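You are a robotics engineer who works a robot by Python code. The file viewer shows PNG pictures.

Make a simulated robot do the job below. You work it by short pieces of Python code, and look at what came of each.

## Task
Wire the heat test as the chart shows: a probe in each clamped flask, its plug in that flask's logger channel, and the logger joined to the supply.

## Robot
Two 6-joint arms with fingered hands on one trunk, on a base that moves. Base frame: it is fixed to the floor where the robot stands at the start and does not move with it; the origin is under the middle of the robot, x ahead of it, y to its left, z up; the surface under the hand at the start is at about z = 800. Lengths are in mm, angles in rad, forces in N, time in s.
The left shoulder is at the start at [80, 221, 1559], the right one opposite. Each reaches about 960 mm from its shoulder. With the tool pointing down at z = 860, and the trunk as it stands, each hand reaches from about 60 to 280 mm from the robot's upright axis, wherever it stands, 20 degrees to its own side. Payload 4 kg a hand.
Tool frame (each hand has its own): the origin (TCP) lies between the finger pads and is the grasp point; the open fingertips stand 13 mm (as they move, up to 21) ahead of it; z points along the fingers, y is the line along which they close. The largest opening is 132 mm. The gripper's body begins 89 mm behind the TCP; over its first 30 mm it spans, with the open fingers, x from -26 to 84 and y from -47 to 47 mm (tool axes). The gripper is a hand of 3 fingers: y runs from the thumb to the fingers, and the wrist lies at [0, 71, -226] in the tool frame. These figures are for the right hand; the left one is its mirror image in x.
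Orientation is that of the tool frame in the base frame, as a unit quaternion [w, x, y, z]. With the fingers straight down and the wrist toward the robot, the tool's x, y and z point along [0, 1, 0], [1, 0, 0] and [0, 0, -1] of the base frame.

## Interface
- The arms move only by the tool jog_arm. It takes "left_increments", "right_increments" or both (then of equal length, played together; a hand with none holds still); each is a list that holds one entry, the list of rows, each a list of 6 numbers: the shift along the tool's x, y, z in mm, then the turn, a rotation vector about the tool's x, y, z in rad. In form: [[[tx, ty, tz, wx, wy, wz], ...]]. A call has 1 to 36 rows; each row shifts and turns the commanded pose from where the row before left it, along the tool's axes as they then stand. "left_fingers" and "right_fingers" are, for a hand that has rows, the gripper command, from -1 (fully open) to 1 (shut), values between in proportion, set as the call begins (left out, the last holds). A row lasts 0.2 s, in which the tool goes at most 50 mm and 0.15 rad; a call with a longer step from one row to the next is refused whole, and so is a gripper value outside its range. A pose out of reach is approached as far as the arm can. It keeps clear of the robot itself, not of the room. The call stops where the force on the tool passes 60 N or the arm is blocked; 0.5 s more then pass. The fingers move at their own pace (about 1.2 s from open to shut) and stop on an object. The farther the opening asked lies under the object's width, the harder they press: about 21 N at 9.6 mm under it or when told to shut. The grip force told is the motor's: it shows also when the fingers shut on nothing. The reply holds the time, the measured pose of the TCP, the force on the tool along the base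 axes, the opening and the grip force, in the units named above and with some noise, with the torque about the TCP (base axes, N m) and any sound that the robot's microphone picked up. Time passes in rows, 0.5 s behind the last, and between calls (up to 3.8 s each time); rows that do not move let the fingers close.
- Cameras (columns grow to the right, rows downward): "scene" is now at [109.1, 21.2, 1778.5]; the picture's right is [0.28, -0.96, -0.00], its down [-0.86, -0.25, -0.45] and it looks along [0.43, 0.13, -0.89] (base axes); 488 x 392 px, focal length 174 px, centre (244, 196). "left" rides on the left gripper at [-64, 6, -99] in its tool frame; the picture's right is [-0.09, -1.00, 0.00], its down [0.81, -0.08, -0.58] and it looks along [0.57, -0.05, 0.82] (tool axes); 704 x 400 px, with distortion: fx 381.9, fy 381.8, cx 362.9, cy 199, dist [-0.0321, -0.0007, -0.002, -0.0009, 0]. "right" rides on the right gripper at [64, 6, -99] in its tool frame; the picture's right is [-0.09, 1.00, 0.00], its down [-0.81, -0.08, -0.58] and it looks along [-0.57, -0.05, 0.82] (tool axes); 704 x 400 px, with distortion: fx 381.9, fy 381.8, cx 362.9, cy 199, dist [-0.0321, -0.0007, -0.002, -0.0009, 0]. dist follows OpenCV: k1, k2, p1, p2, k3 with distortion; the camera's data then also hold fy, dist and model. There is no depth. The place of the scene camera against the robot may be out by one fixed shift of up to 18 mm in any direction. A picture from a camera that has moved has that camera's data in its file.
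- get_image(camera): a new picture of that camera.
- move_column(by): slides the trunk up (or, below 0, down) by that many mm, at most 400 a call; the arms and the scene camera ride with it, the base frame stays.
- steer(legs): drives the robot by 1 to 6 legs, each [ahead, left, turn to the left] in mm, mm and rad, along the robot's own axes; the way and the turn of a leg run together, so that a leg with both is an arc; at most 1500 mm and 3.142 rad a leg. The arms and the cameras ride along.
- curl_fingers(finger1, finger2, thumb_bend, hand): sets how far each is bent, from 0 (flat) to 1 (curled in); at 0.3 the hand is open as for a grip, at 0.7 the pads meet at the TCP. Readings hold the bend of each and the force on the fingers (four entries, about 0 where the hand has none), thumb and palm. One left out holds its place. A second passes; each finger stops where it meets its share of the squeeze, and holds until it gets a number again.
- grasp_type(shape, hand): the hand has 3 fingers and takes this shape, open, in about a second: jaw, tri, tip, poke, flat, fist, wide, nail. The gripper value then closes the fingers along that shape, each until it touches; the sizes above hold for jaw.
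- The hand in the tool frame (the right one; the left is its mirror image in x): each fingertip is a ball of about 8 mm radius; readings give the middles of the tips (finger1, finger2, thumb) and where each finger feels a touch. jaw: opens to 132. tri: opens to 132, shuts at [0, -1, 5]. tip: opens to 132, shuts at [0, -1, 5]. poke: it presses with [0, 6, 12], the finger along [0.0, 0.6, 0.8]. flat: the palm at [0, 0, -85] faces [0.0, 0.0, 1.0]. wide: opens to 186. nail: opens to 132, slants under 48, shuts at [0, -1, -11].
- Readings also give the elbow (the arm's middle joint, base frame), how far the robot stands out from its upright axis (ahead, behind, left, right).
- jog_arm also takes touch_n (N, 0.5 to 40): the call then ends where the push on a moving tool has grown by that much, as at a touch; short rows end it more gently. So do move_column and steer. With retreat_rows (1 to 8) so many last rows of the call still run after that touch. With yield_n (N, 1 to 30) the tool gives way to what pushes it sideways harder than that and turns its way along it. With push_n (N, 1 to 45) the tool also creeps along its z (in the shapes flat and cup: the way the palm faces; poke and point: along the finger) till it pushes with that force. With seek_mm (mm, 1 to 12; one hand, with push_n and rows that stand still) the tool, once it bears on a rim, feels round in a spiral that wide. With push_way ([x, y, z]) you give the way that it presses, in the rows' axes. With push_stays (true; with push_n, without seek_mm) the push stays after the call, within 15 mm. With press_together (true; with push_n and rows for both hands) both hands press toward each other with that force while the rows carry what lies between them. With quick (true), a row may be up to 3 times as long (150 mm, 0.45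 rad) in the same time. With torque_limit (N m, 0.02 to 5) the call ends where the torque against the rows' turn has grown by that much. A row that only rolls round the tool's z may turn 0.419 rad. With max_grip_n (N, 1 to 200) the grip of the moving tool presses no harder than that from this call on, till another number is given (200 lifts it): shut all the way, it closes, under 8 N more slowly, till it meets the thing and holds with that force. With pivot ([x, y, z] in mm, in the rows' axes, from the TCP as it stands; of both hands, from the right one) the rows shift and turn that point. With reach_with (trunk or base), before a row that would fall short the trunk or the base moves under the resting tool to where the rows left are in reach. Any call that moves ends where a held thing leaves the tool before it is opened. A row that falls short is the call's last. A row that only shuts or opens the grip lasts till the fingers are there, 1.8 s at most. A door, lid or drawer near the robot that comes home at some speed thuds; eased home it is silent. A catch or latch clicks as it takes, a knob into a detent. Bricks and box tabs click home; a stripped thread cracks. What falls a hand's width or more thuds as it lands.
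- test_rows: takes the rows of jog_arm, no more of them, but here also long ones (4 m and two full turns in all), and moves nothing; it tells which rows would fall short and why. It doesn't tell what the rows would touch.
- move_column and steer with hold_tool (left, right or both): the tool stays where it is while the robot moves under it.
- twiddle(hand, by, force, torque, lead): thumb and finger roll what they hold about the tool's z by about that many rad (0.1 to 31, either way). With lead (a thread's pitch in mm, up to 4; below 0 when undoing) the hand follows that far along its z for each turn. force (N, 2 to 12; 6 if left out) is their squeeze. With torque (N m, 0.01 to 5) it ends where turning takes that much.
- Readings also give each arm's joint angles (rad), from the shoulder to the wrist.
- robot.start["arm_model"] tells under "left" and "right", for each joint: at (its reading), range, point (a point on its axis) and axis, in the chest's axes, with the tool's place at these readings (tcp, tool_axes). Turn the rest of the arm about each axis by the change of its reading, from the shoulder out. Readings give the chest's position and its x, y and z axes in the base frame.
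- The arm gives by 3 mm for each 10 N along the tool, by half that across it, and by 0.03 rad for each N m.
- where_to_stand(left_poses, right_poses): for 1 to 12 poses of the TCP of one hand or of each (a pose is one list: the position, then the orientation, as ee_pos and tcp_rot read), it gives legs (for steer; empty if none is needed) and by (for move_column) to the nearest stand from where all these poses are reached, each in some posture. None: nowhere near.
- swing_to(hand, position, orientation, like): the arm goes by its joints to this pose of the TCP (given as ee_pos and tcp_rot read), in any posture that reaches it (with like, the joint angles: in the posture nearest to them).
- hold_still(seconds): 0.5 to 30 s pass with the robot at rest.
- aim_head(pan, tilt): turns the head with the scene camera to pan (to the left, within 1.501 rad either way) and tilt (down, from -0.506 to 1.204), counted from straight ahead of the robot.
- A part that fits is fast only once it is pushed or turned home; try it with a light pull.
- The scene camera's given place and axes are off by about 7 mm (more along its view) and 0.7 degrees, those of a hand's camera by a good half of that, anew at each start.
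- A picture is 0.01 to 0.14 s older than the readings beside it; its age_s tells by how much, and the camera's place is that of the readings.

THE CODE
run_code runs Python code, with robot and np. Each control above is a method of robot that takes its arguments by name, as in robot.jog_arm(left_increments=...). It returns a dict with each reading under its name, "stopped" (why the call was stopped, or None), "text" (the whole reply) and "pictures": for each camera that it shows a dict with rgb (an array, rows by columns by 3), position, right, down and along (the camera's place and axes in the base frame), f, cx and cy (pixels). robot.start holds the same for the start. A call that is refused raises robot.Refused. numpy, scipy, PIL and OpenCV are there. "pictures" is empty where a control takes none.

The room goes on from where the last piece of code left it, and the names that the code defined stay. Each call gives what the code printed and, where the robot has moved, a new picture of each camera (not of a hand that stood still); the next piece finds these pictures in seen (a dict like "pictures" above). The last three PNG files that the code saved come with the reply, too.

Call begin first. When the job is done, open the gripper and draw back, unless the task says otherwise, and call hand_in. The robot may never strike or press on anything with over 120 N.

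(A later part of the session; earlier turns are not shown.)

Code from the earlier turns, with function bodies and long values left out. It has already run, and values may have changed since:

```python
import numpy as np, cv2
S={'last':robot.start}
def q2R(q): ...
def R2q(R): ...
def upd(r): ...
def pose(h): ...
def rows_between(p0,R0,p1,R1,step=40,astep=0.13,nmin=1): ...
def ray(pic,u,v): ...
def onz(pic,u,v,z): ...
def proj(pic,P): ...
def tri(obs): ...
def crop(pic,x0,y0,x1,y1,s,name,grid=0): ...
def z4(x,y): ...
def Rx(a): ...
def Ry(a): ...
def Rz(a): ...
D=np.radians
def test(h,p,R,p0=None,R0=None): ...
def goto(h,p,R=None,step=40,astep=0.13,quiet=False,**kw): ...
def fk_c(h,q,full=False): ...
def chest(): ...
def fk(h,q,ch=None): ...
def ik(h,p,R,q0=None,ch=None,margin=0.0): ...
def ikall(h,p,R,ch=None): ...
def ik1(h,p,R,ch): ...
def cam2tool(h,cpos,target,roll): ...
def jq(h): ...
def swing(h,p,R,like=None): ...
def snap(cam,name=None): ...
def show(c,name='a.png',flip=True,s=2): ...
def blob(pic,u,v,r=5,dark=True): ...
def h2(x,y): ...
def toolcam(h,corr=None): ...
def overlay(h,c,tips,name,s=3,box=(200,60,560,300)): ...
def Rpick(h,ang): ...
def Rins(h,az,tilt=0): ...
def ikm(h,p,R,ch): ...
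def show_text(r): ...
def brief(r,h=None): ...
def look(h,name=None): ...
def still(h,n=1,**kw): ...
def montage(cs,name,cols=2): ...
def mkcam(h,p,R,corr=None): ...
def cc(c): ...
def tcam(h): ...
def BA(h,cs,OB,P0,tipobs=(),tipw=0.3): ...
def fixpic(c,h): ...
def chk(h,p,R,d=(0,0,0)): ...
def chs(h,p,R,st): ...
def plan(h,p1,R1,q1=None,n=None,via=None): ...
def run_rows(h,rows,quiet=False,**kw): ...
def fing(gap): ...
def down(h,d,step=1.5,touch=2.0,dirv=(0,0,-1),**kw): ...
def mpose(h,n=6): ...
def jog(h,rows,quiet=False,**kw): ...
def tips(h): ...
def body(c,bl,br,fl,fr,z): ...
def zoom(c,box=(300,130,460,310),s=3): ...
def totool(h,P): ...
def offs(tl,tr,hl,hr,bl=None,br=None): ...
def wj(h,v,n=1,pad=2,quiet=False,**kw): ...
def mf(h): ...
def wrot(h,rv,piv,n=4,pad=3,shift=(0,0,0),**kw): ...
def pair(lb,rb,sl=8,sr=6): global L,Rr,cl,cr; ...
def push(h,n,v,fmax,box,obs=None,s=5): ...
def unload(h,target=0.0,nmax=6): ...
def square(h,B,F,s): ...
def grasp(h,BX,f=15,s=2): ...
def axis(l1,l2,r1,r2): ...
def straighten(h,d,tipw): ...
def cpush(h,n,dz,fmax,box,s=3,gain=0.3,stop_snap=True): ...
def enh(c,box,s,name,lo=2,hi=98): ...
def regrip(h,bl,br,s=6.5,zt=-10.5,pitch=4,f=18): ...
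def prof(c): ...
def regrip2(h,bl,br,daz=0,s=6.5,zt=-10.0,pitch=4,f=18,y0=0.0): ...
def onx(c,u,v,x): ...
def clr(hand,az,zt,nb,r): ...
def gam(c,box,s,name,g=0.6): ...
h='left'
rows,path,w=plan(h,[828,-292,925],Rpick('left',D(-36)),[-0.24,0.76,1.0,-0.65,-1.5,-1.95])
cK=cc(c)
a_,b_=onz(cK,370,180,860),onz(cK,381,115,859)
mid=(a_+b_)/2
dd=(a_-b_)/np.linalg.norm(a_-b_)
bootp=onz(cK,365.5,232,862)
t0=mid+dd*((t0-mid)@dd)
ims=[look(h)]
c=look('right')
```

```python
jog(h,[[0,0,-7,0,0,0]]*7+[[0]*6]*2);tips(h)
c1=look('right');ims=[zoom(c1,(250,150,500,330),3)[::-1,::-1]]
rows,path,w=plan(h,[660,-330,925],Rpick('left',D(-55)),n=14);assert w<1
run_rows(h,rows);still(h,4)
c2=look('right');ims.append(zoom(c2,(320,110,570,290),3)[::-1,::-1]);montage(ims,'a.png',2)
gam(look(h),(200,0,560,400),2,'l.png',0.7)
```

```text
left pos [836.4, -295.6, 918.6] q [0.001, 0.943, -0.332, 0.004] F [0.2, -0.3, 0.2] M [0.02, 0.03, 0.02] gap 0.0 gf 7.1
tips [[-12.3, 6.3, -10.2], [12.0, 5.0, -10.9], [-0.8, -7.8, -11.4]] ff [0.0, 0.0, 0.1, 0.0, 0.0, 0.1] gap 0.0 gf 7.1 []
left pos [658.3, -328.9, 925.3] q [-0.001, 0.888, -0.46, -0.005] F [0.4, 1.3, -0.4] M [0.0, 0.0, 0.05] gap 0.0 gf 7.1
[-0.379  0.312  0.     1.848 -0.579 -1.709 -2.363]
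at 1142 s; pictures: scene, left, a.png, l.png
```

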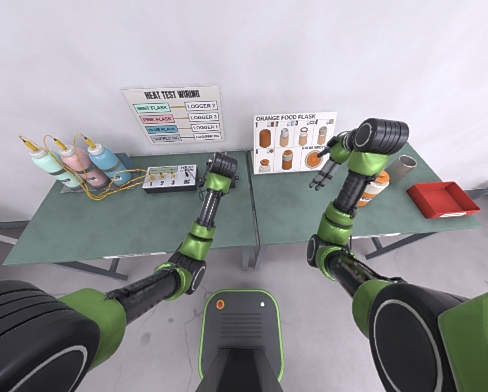

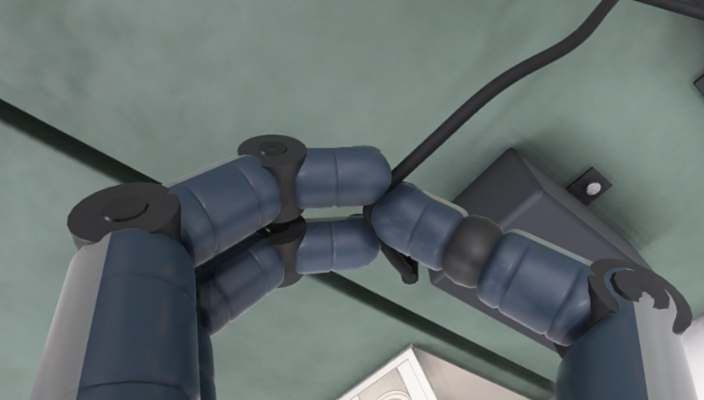

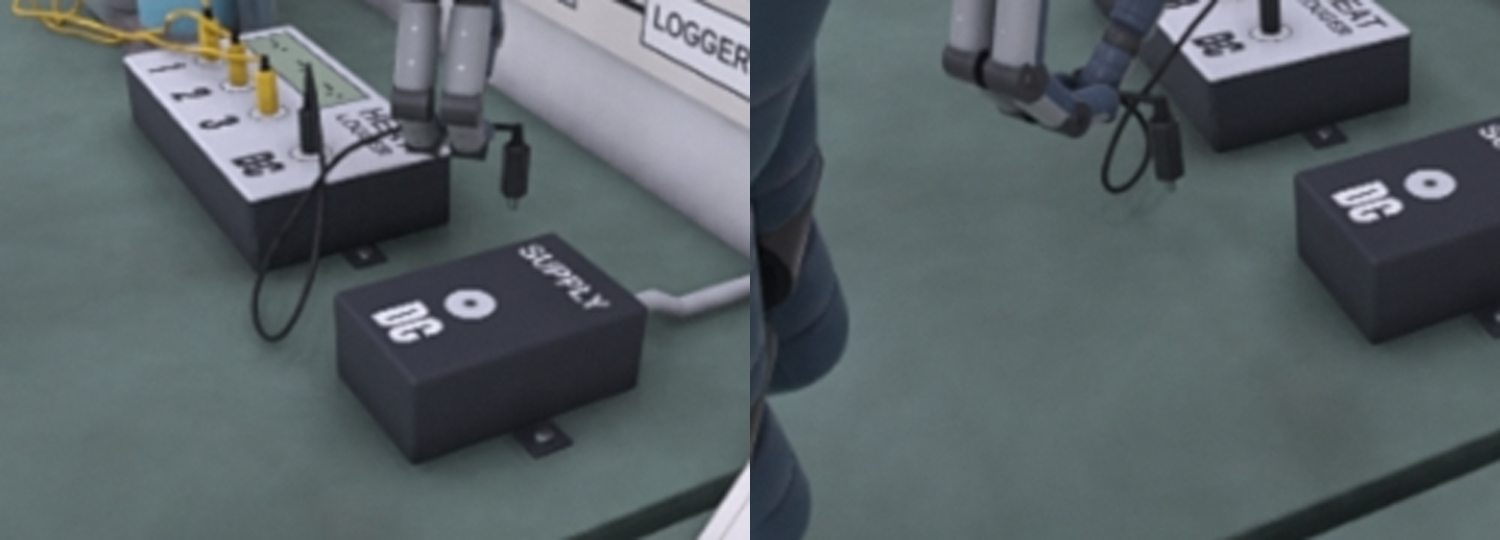

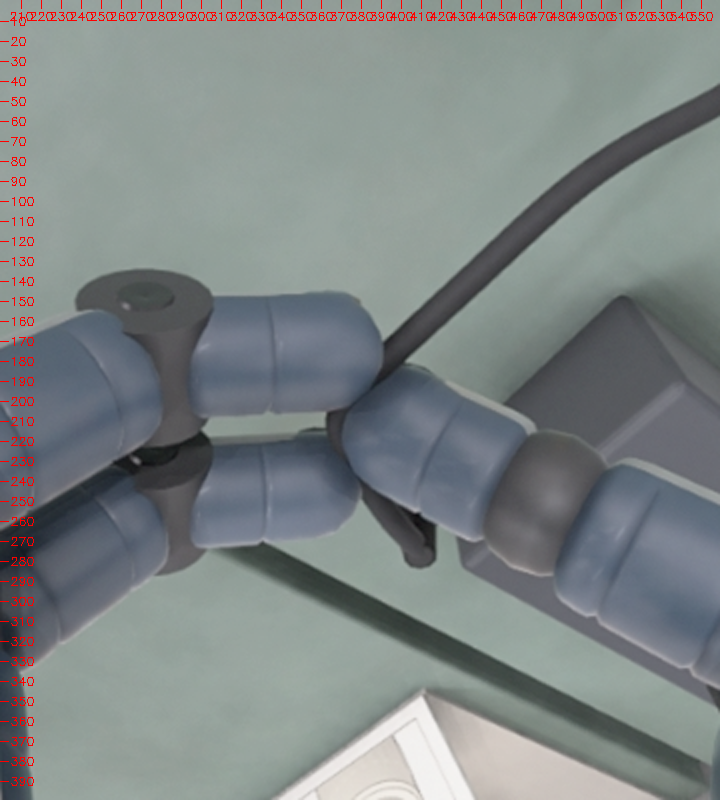

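```python
goto(h,[635,-350,860],Rpick('left',D(-70)),step=12,quiet=True);still(h,4)
goto(h,[635,-350,842],step=5,quiet=True)
bk=np.array([np.cos(D(115)),np.sin(D(115)),0])
p,R=pose(h)
rows=[list(R.T@(bk*a+np.array([0,0,-b])))+[0,0,0] for a,b in [(10,2),(10,4),(10,6),(9,8),(7,9),(6,8),(10,3),(10,0),(10,0)]]
jog(h,rows+[[0]*6]*2,touch_n=4);tips(h)
gam(look(h),(200,0,560,400),2,'l.png',0.7)
```

```text
left pos [599.3, -275.6, 801.1] q [0.002, 0.818, -0.575, 0.0] F [-0.2, 0.1, 0.2] M [0.02, -0.01, 0.01] gap 0.0 gf 6.7
tips [[-11.0, 5.0, -10.7], [12.0, 5.0, -10.9], [0.0, -7.3, -11.9]] ff [0.0, 0.1, 0.0, 0.1, 0.0, 0.0] gap 0.0 gf 6.7 []
at 1150 s; pictures: scene, left, l.png
```

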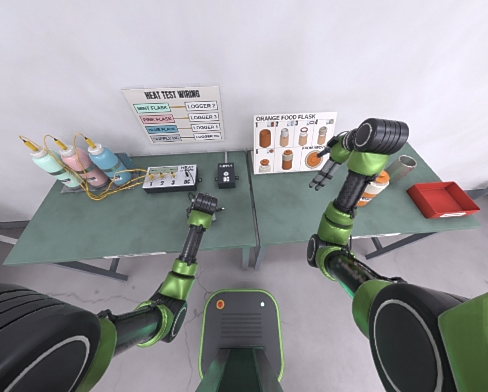

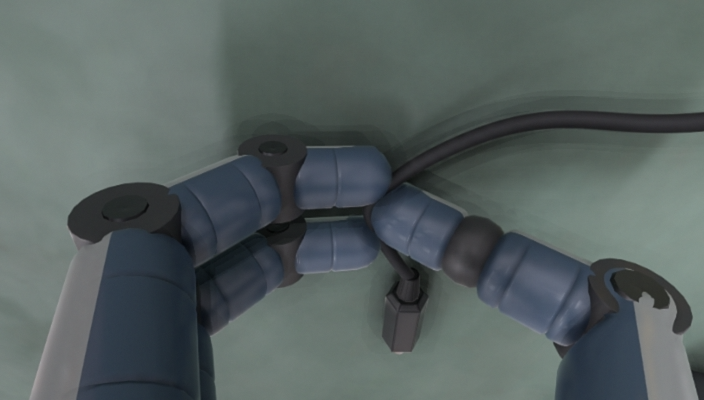

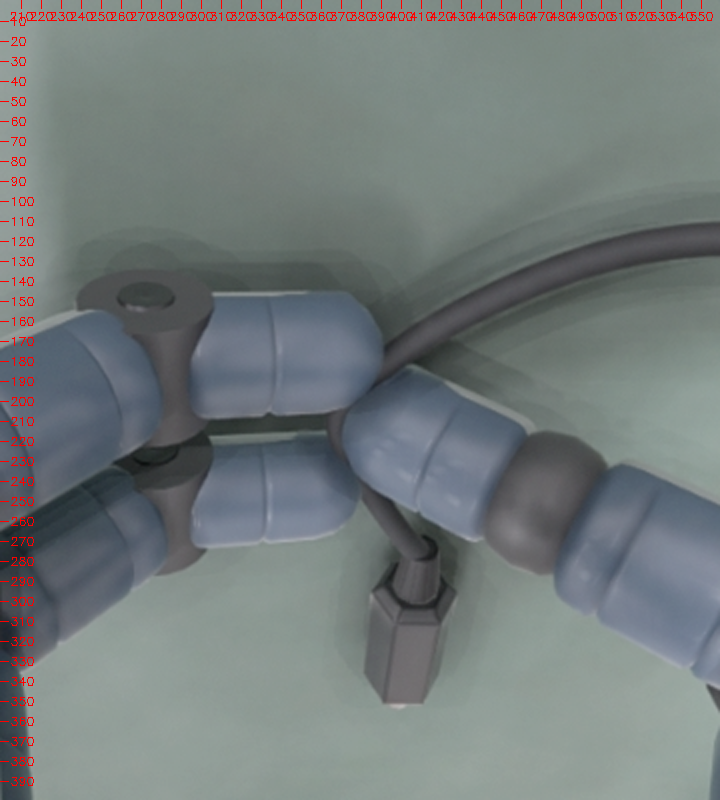

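```python
jog(h,[[0,0,1,0,0,0]]+[[0]*6]*4,left_fingers=fing(22),max_grip_n=200,quiet=True)
jog(h,[[0,0,-12,0,0,0]]*3+[[18,-3,0,0,0,0]]*3+[[0]*6]*2)
c=look(h,'K3');gam(c,(220,20,560,300),4,'a.png',0.7)
```

```text
left pos [627.0, -324.1, 836.8] q [0.002, 0.818, -0.575, -0.001] F [-0.3, 0.4, -0.2] M [0.01, 0.01, -0.01] gap 22.3 gf 0.0
at 1154 s; pictures: scene, left, a.png
```

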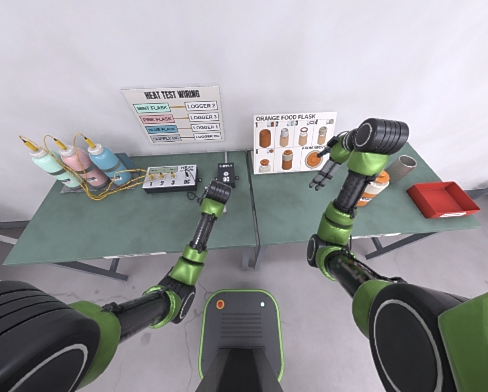

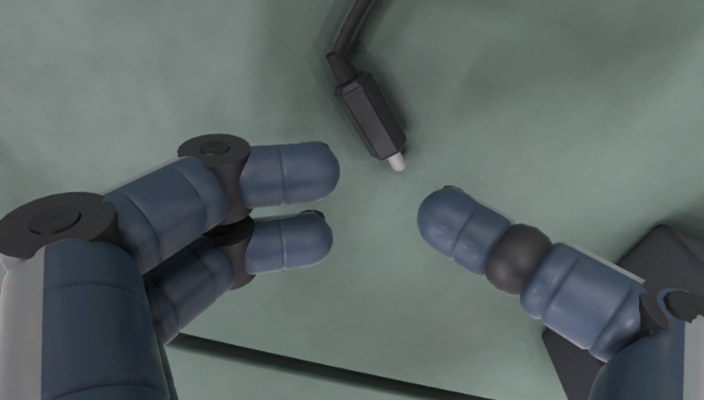

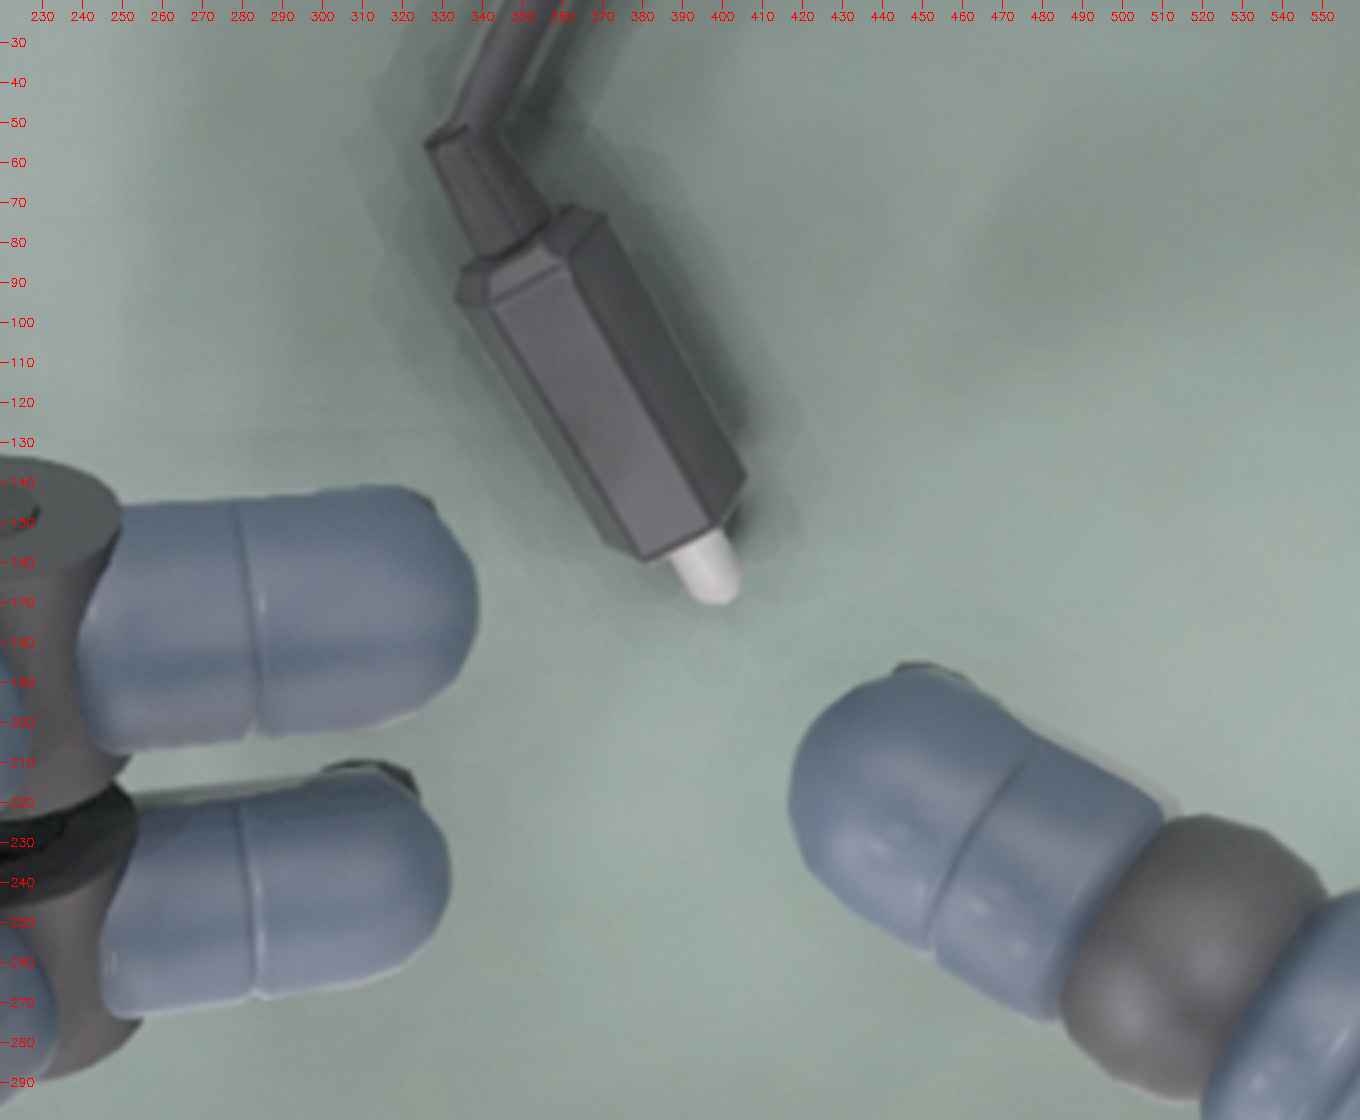

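```python
B,F=body(cc(c),(333,93.5),(371,73.5),(370.5,154.5),(406.3,138.5),807)
d=(F-B)/np.linalg.norm(F-B);g=B+10.5*d;ang=np.arctan2(d[1],d[0]);R=Rpick(h,ang)
goto(h,[g[0],g[1],822],R,step=10,quiet=True)
gam(look(h),(150,0,704,400),2,'b.png',0.7)
down(h,28,step=1.2,touch=2.5)
c=look(h,'K4');gam(c,(300,100,460,310),5,'a.png',0.7)
```

```text
back [ 612.496 -306.892  807.   ] front [ 634.293 -322.531  807.   ] len 26.8 w 14.5 14.5 ang -35.7
left pos [620.1, -313.3, 798.3] q [0.001, 0.952, -0.306, 0.004] F [0.0, 0.6, 1.0] M [0.03, -0.02, 0.0] gap 22.5 gf 0.1
STOPPED stopped in row 22 (left hand): the force on the tool changed by as much as was asked; the commanded pose now lies on the row's line, as far along as the tool got
stopped in row 22 (left hand): the force on the tool changed by as much as was asked; the commanded pose now lies on the row's line, as far along as the tool got
at 1160 s; pictures: scene, left, b.png, a.png
```

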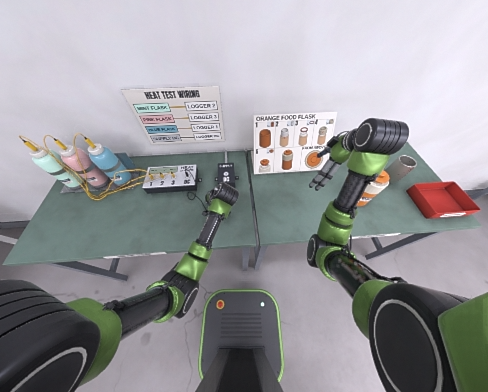

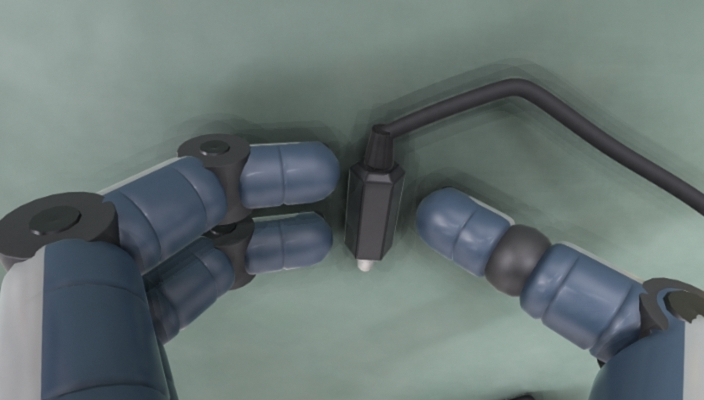

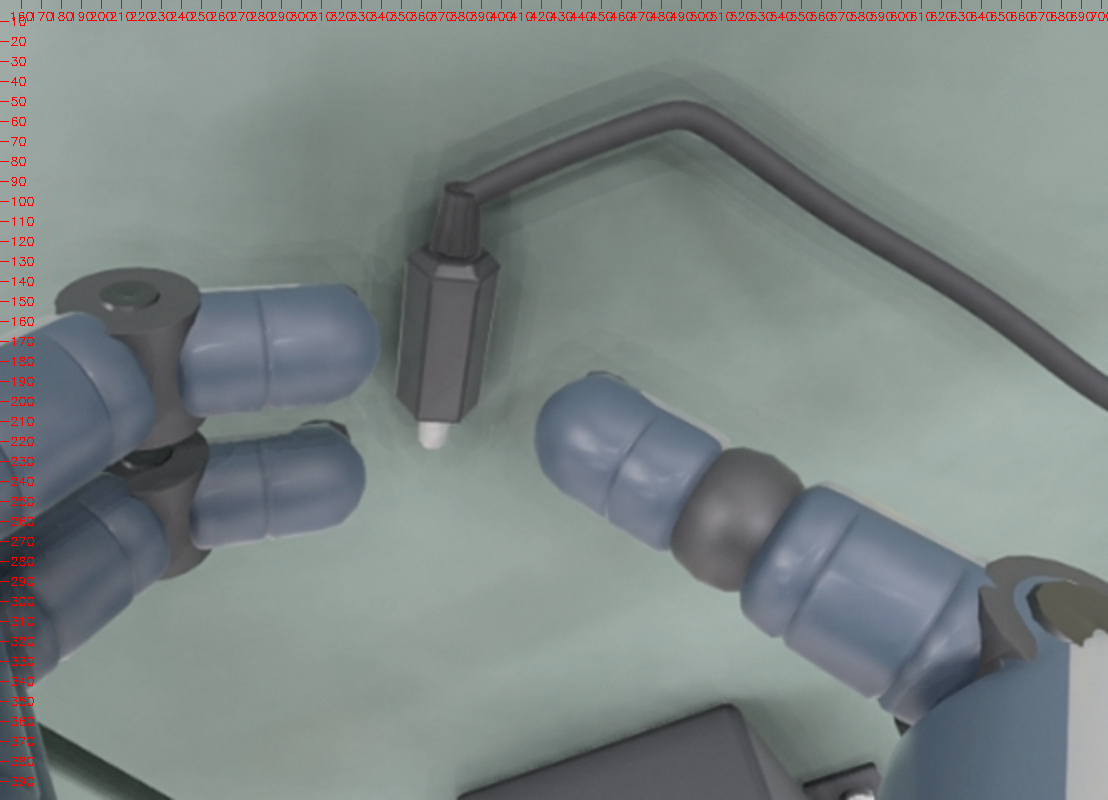

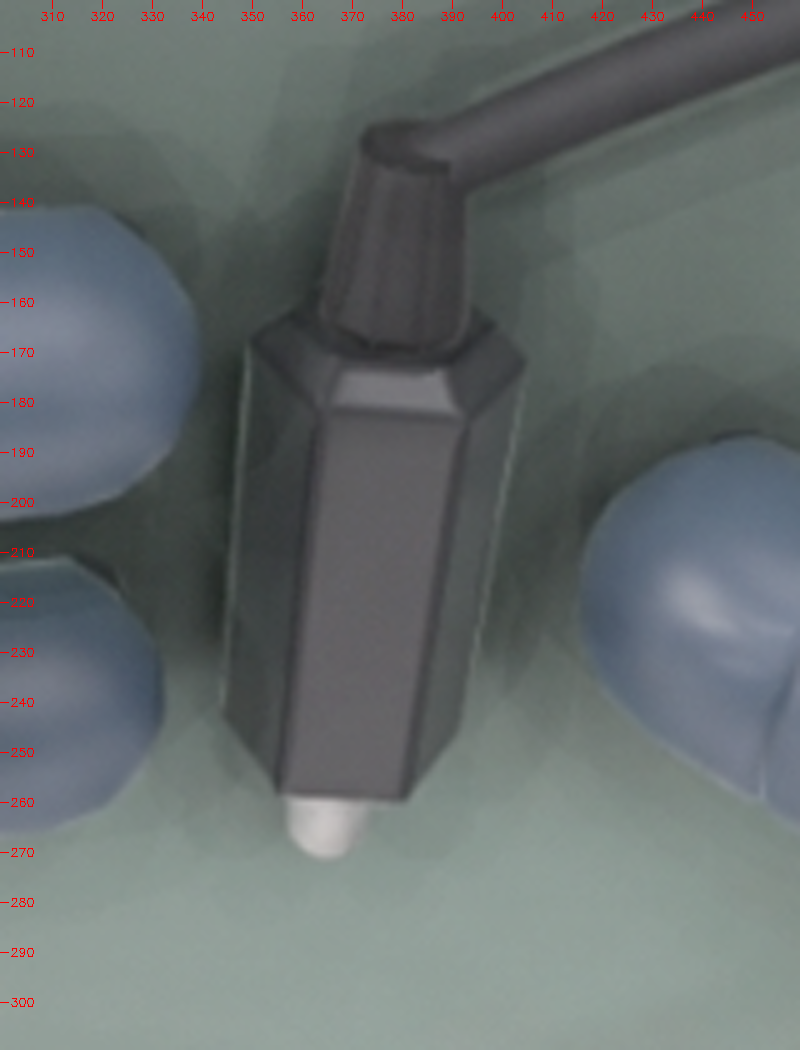

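```python
B,F=body(tcam(h),(349,168.5),(404.5,172),(344,242),(391.7,244),-8.3)
square(h,B,F,9.7)
grasp(h,(300,100,460,310),f=9,s=3)
```

```text
back [-11.226   0.945  -8.3  ] front [14.771  0.748 -8.3  ] len 26.0 w 14.9 14.7 ang -0.4
shift [-1.526  0.871] turn -0.4335345545887363
left pos [618.6, -312.9, 797.3] q [0.001, 0.953, -0.302, 0.004] F [-0.1, 0.4, 1.8] M [0.01, -0.02, -0.01] gap 11.2 gf 4.8
tips [[-11.9, 12.8, -11.8], [12.2, 12.0, -10.3], [0.7, -14.7, -12.5]] ff [2.2, 1.4, 0.0, 0.0, 4.1, 0.0] gap 11.2 gf 4.8 ['left_touch: [[-11.3, 6.6, -9.4], [11.7, 6.8, -7.8], [-1.1, -7.4, -8.4]]']
tips [[-12.2, 11.9, -11.0], [11.5, 12.2, -10.9], [-0.1, -13.3, -13.2]] ff [1.2, 1.1, 0.1, 0.0, 2.1, 0.0] gap 9.1 gf 5.3 ['left_touch: [[-9.1, 5.6, -6.3], [14.5, 6.7, -6.9], [0.2, -6.3, -9.1]]']
left pos [618.6, -312.9, 804.2] q [0.002, 0.953, -0.302, 0.004] F [-0.4, -0.8, -0.2] M [0.01, 0.01, 0.0] gap 7.1 gf 8.7
tips [[-12.2, 10.5, -10.1], [11.5, 12.2, -10.9], [-0.5, -10.6, -12.7]] ff [3.7, 3.4, 0.0, 0.1, 6.3, 0.0] gap 7.1 gf 8.7 ['left_touch: [[-10.0, 5.4, -5.1], [12.5, 6.0, -5.0], [0.5, -5.3, -8.9]]']
at 1165 s; pictures: scene, left, a.png
```

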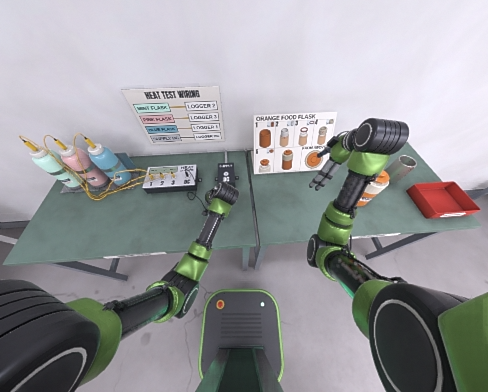

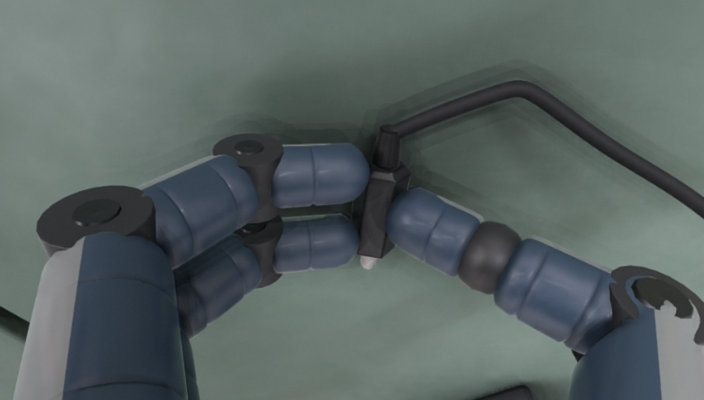

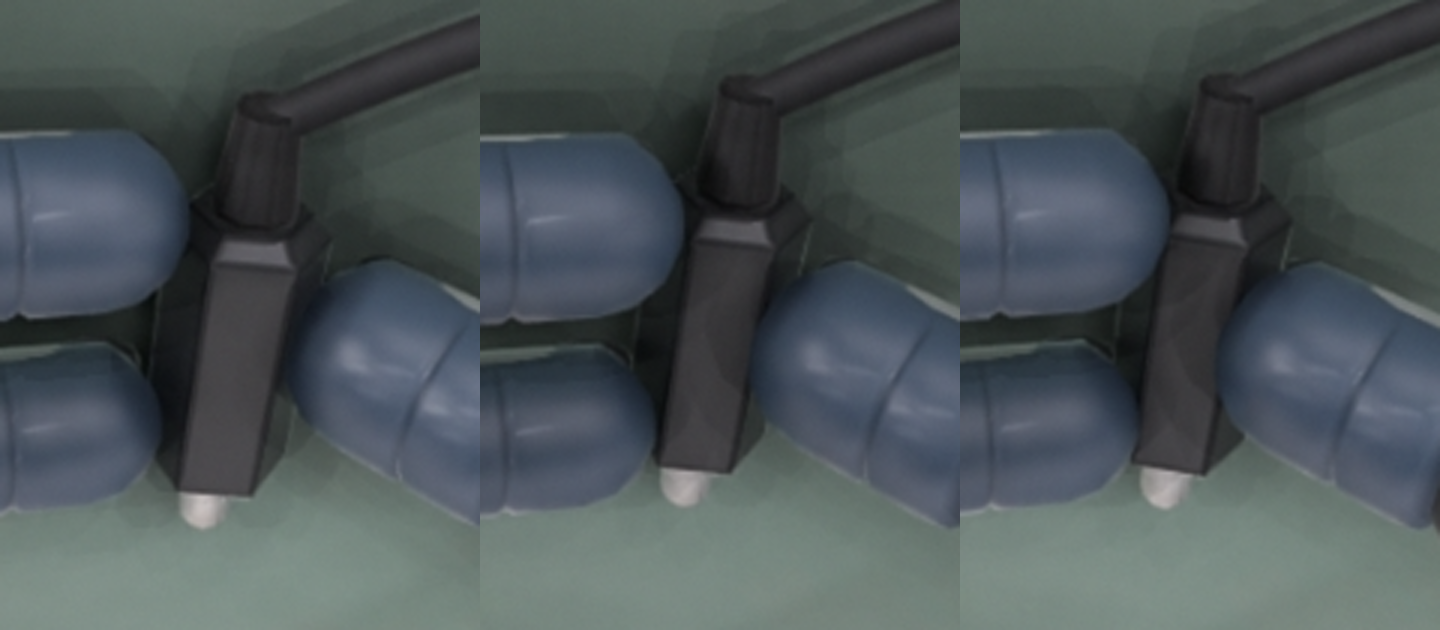

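```python
goto(h,[635,-305,900],step=15,max_grip_n=8,left_fingers=1);tips(h)
rows,path,w=plan(h,[690,-320,950],Rins('left',D(-12)),[-0.05,-0.1,1.7,1.6,-0.8,0.0]);print(len(rows),w)
for p,R,q in path[::5]: print(p.round(0),(p+R@np.array([0,71,-226])).round(0),q.round(2))
assert w<1
run_rows(h,rows);tips(h)
gam(look(h),(0,0,704,400),2,'l.png',0.8)
pr3,Rr3=cam2tool('right',[785,-570,1010],[821,-344,872],D(185));print(pr3,ik('right',pr3,Rr3,np.array([-0.17,0.53,0,1.5,0.09,-1.27,-2.62])),pr3+Rr3@np.array([0,-80,5]),pr3+Rr3@np.array([0,80,5]))
```

```text
left pos [633.5, -306.4, 901.6] q [0.002, 0.953, -0.302, 0.004] F [-0.4, -0.6, -0.1] M [-0.02, -0.02, 0.0] gap 6.8 gf 8.3
tips [[-12.2, 10.5, -10.1], [11.4, 11.1, -10.2], [-0.2, -11.6, -12.8]] ff [3.5, 3.3, 0.1, 0.0, 6.1, 0.0] gap 6.8 gf 8.3 ['left_touch: [[-10.1, 5.6, -4.3], [11.1, 6.2, -5.5], [0.2, -6.0, -8.1]]']
40 0.006514390873566935
[ 634. -306.  902.] [ 591. -363. 1128.] [-0.37  0.26  0.    1.84 -0.69 -1.82 -2.09]
[ 645. -309.  912.] [ 578. -250. 1131.] [-0.12  0.17  0.    1.98 -0.17 -1.74 -1.82]
[ 657. -312.  922.] [ 566. -159. 1078.] [ 0.11  0.08  0.    1.92  0.36 -1.61 -1.45]
[ 669. -315.  932.] [ 539. -130. 1002.] [ 0.19 -0.02  0.    1.81  0.82 -1.46 -0.99]
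[ 681. -318.  942.] [ 503. -161.  953.] [ 0.12 -0.13  0.    1.78  1.23 -1.2  -0.42]
left pos [692.1, -318.8, 949.9] q [0.703, 0.076, 0.703, -0.073] F [0.0, -0.8, -0.4] M [-0.01, 0.02, -0.03] gap 6.9 gf 8.2
[-0.005 -0.197  0.     1.841  1.511 -0.902  0.091]
tips [[-11.8, 10.8, -11.2], [11.4, 11.1, -10.2], [-0.4, -10.8, -13.3]] ff [4.3, 3.4, 0.1, 0.1, 6.9, 0.0] gap 6.9 gf 8.2 ['left_touch: [[-9.4, 5.4, -4.2], [12.2, 6.1, -5.1], [0.4, -7.1, -8.8]]']
[ 800.749 -471.842  945.284] (array([-0.157,  0.574,  0.   ,  1.427,  0.141, -1.253, -2.699]), 0.002240604875821333) [ 880.2   -479.263  937.704] [ 721.437 -460.344  943.733]
at 1176 s; pictures: scene, left, l.png
```

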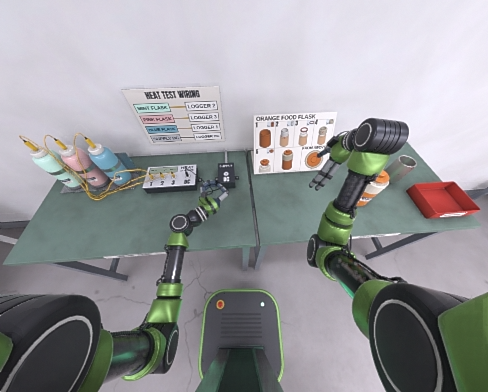

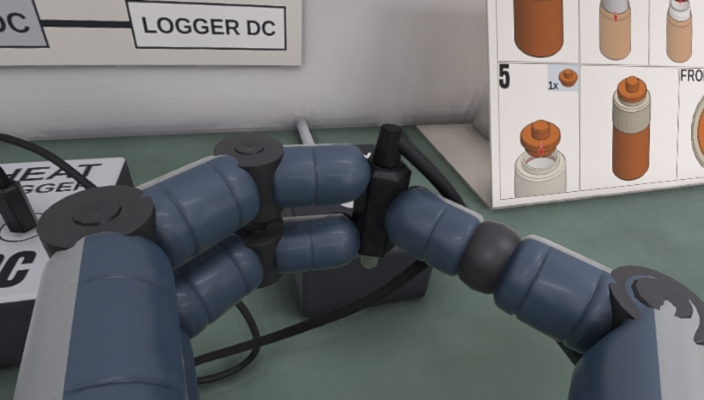

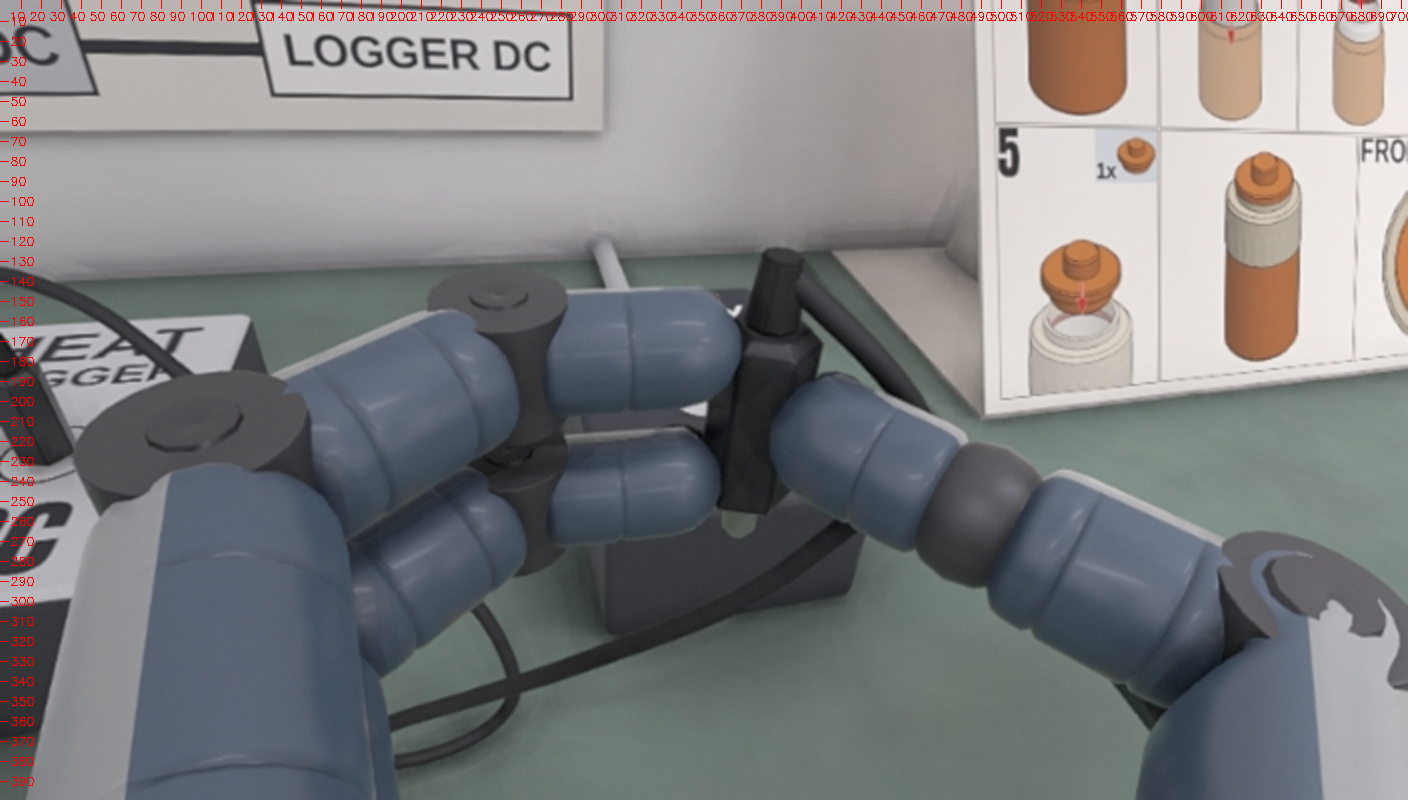

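```python
print(pose('left'),pose('right'),chest())
```

```text
(array([ 692.1, -318.8,  949.9]), array([[ 0.   ,  0.21 ,  0.978],
       [ 0.004,  0.978, -0.21 ],
       [-1.   ,  0.004, -0.   ]])) (array([ 636.4, -698.2, 1095.2]), array([[-0.298, -0.947,  0.122],
       [-0.91 ,  0.321,  0.264],
       [-0.289, -0.033, -0.957]])) (array([  98.4, -420.8, 1339.2]), array([[ 1.   ,  0.003,  0.002],
       [-0.003,  1.   , -0.   ],
       [-0.002,  0.   ,  1.   ]]))
at 1176 s; pictures: none, as the robot has not moved
```

```python
from PIL import Image
cl=look('left');Image.fromarray(cl['rgb']).resize((1408,800),Image.LANCZOS).save('l.png')
sc=snap('scene');Image.fromarray(sc['rgb']).resize((1464,1176),Image.LANCZOS).save('s.png')
cr=look('right');Image.fromarray(cr['rgb']).save('r.png')
print(jq('left'),jq('right'))
```

```text
[-0.005 -0.197  0.     1.841  1.511 -0.902  0.091] [ 0.248  0.443  0.     2.253  0.183 -1.927 -2.826]
at 1176 s; pictures: l.png, s.png, r.png
```

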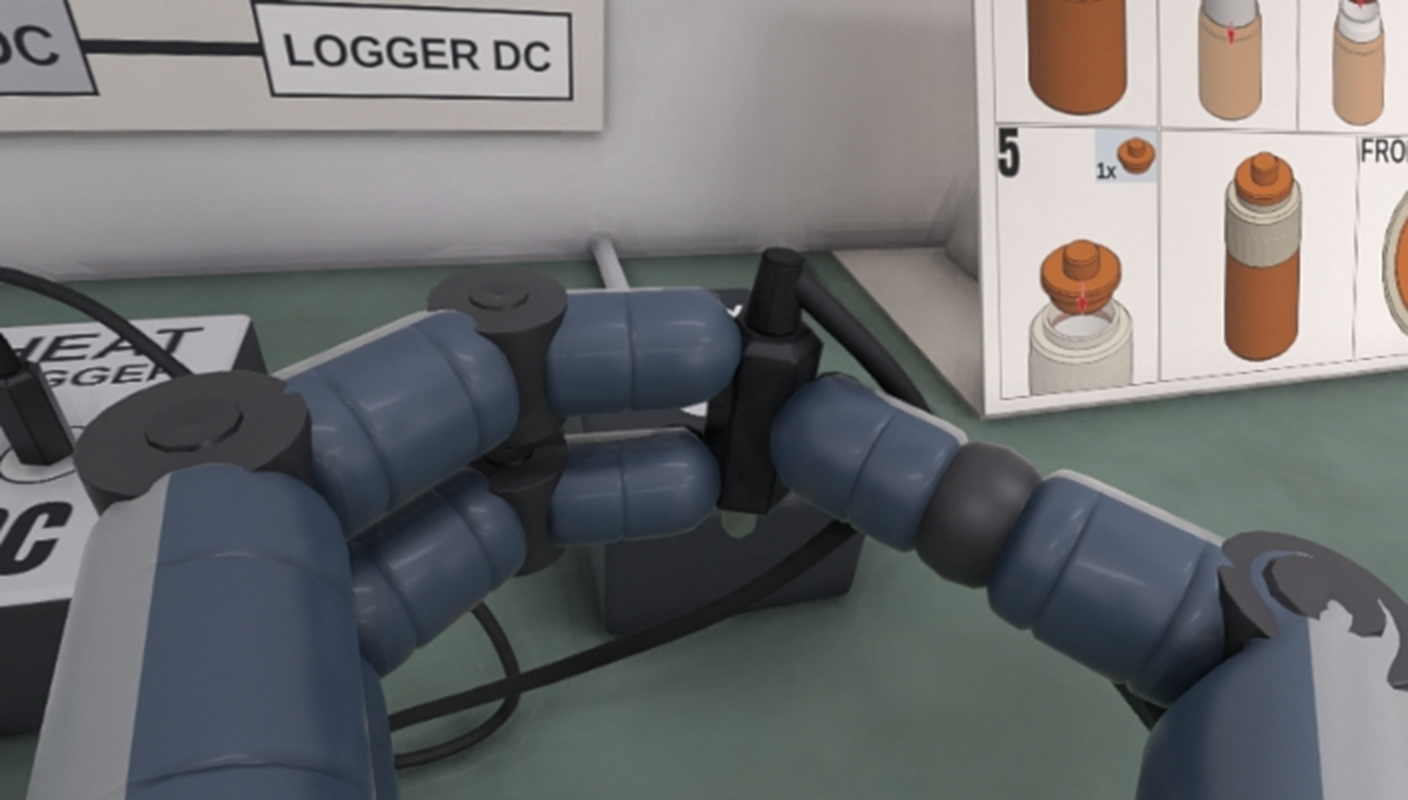

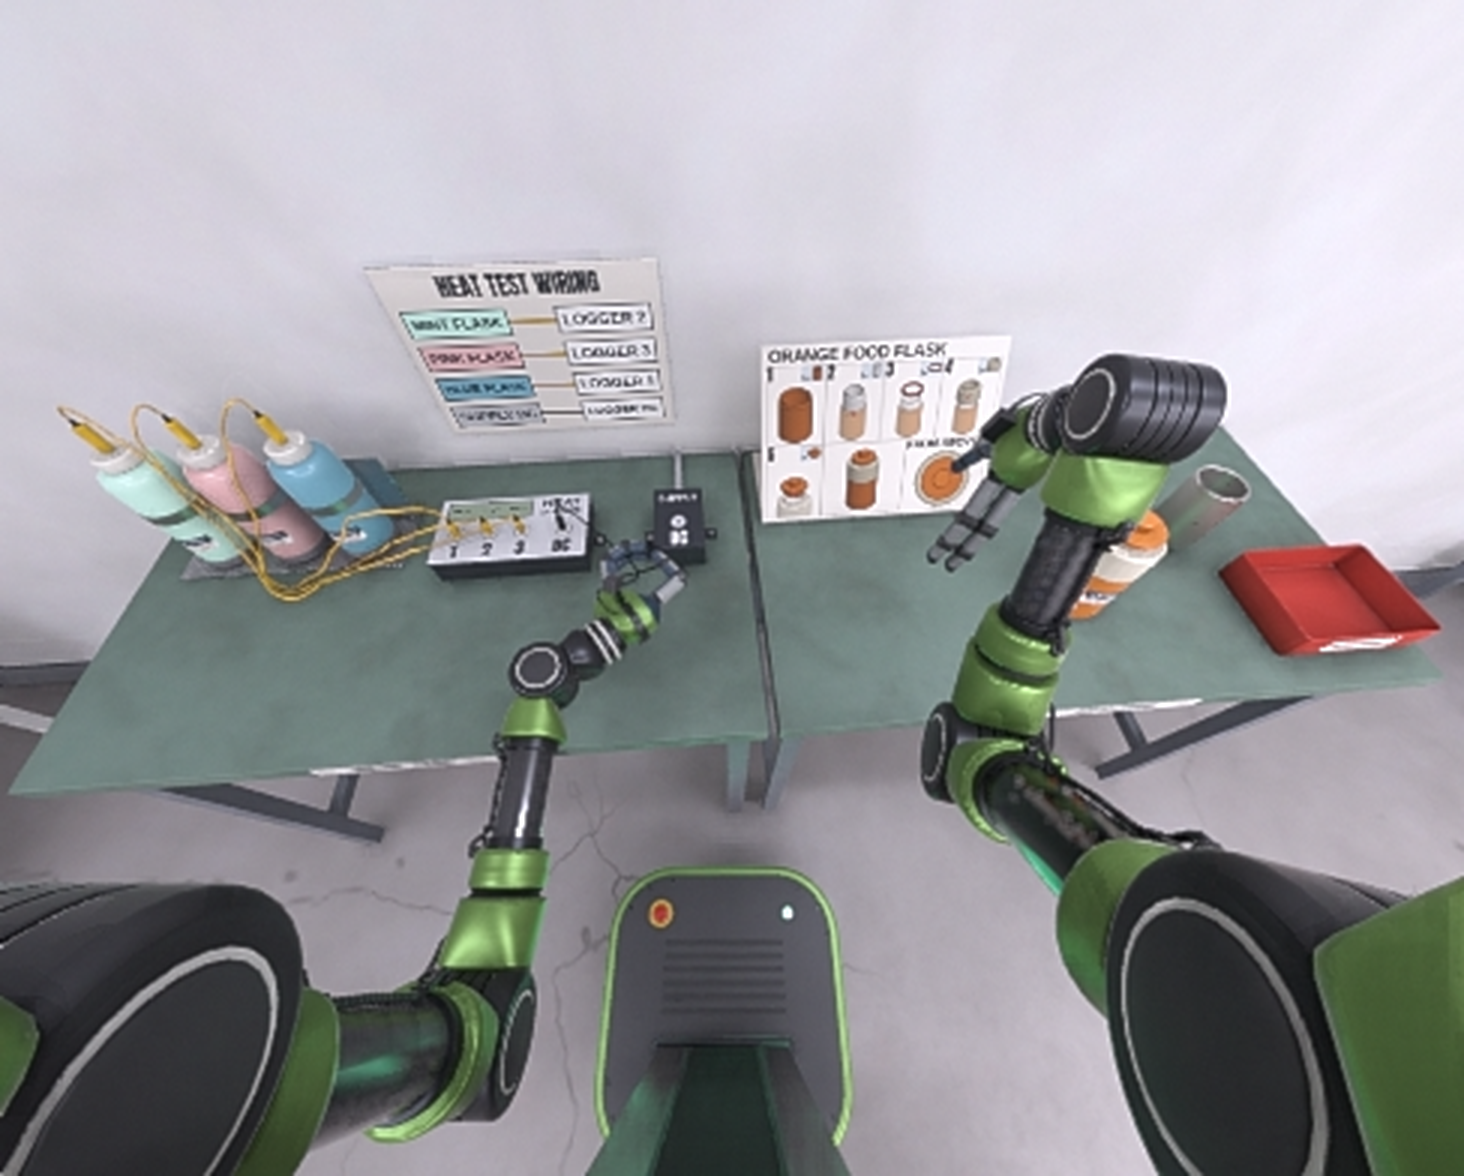

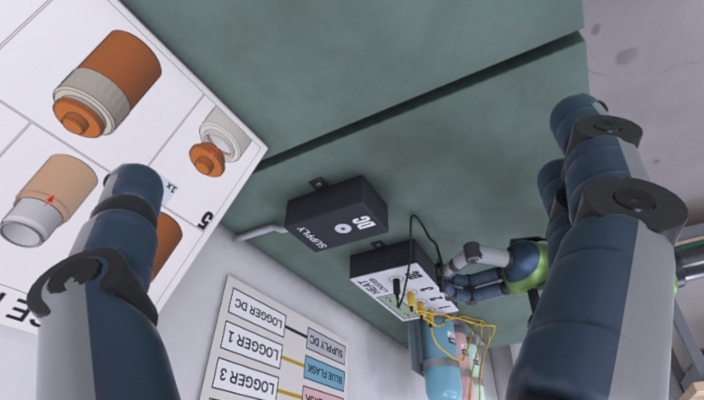

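```python
pr3,Rr3=cam2tool('right',[785,-570,1010],[821,-344,872],D(185));print(pr3,Rr3)
rows,path,w=plan('right',pr3+[-20,-10,70],Rr3,[-0.157,0.574,1.427,0.141,-1.253,-2.699]);print(len(rows),w)
for p,R,q in path: print(p.round(0),R[:,2].round(2),q.round(2))
```

```text
[ 800.749 -471.842  945.284] [[-0.123 -0.992  0.014]
 [-0.905  0.118  0.408]
 [-0.406  0.038 -0.913]]
9 0.0022406048758046074
[ 636. -698. 1095.] [ 0.12  0.26 -0.96] [ 0.24  0.45  0.    2.24  0.18 -1.92 -2.83]
[ 652. -674. 1086.] [ 0.11  0.28 -0.95] [ 0.19  0.45  0.    2.19  0.17 -1.87 -2.81]
[ 668. -650. 1077.] [ 0.1   0.3  -0.95] [ 0.14  0.45  0.    2.14  0.16 -1.82 -2.78]
[ 685. -626. 1069.] [ 0.09  0.32 -0.94] [ 0.09  0.46  0.    2.08  0.15 -1.78 -2.76]
[ 701. -602. 1060.] [ 0.08  0.34 -0.94] [ 0.04  0.47  0.    2.02  0.14 -1.73 -2.74]
[ 717. -578. 1051.] [ 0.07  0.36 -0.93] [ 0.    0.49  0.    1.95  0.14 -1.68 -2.73]
[ 733. -554. 1042.] [ 0.06  0.37 -0.93] [-0.04  0.51  0.    1.87  0.14 -1.62 -2.71]
[ 749. -530. 1033.] [ 0.04  0.38 -0.92] [-0.08  0.53  0.    1.79  0.14 -1.57 -2.7 ]
[ 765. -506. 1024.] [ 0.03  0.4  -0.92] [-0.11  0.56  0.    1.7   0.14 -1.51 -2.69]
[ 781. -482. 1015.] [ 0.01  0.41 -0.91] [-0.14  0.6   0.    1.6   0.14 -1.46 -2.68]
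at 1176 s; pictures: none, as the robot has not moved
```

```python
run_rows('right',rows)
cr=look('right');Image.fromarray(cr['rgb'][::-1,::-1]).resize((1408,800),Image.LANCZOS).save('r.png')
```

```text
right pos [780.4, -480.3, 1015.2] q [0.142, -0.646, 0.734, 0.152] F [0.6, -0.4, 0.1] M [0.01, 0.04, 0.01] gap 131.9 gf 0.1
[-0.148  0.59   0.     1.63   0.141 -1.47  -2.674]
at 1179 s; pictures: scene, right, r.png
```

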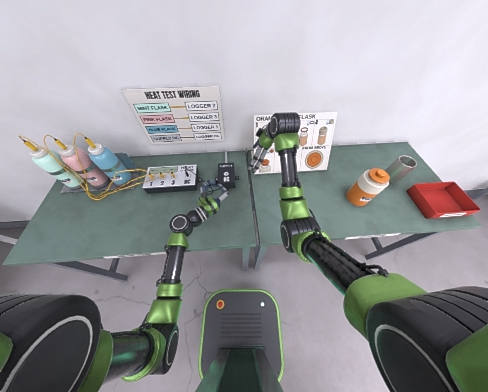

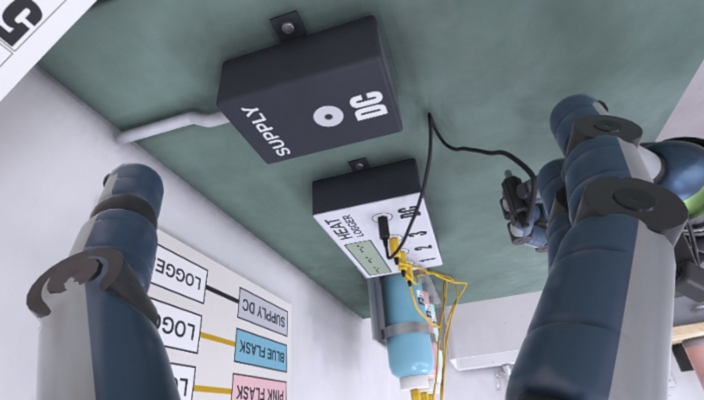

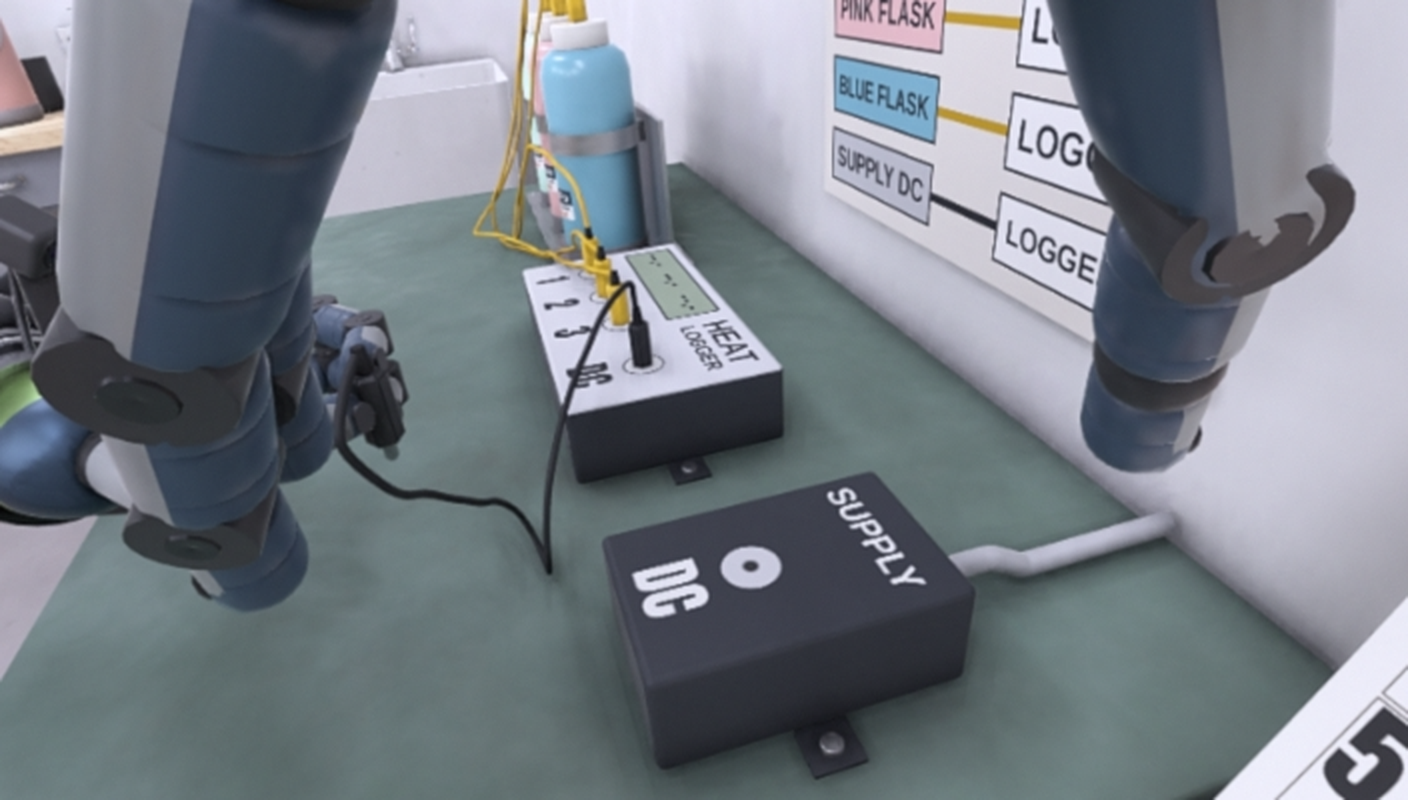

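```python
h='left'
goto('left',[770,-336,925],step=20)
goto('left',[822,-344,920],step=15)
cl=look('left');cr=look('right');show(cl,'l.png',flip=False);show(cr,'r.png')
```

```text
left pos [769.9, -335.9, 924.3] q [0.703, 0.076, 0.703, -0.073] F [0.4, 0.1, -0.4] M [0.01, -0.03, 0.02] gap 6.9 gf 8.0
left pos [822.9, -344.8, 919.8] q [0.704, 0.076, 0.702, -0.073] F [0.2, 0.3, 0.2] M [0.0, 0.02, 0.01] gap 6.9 gf 7.8
at 1182 s; pictures: scene, left, l.png, r.png
```

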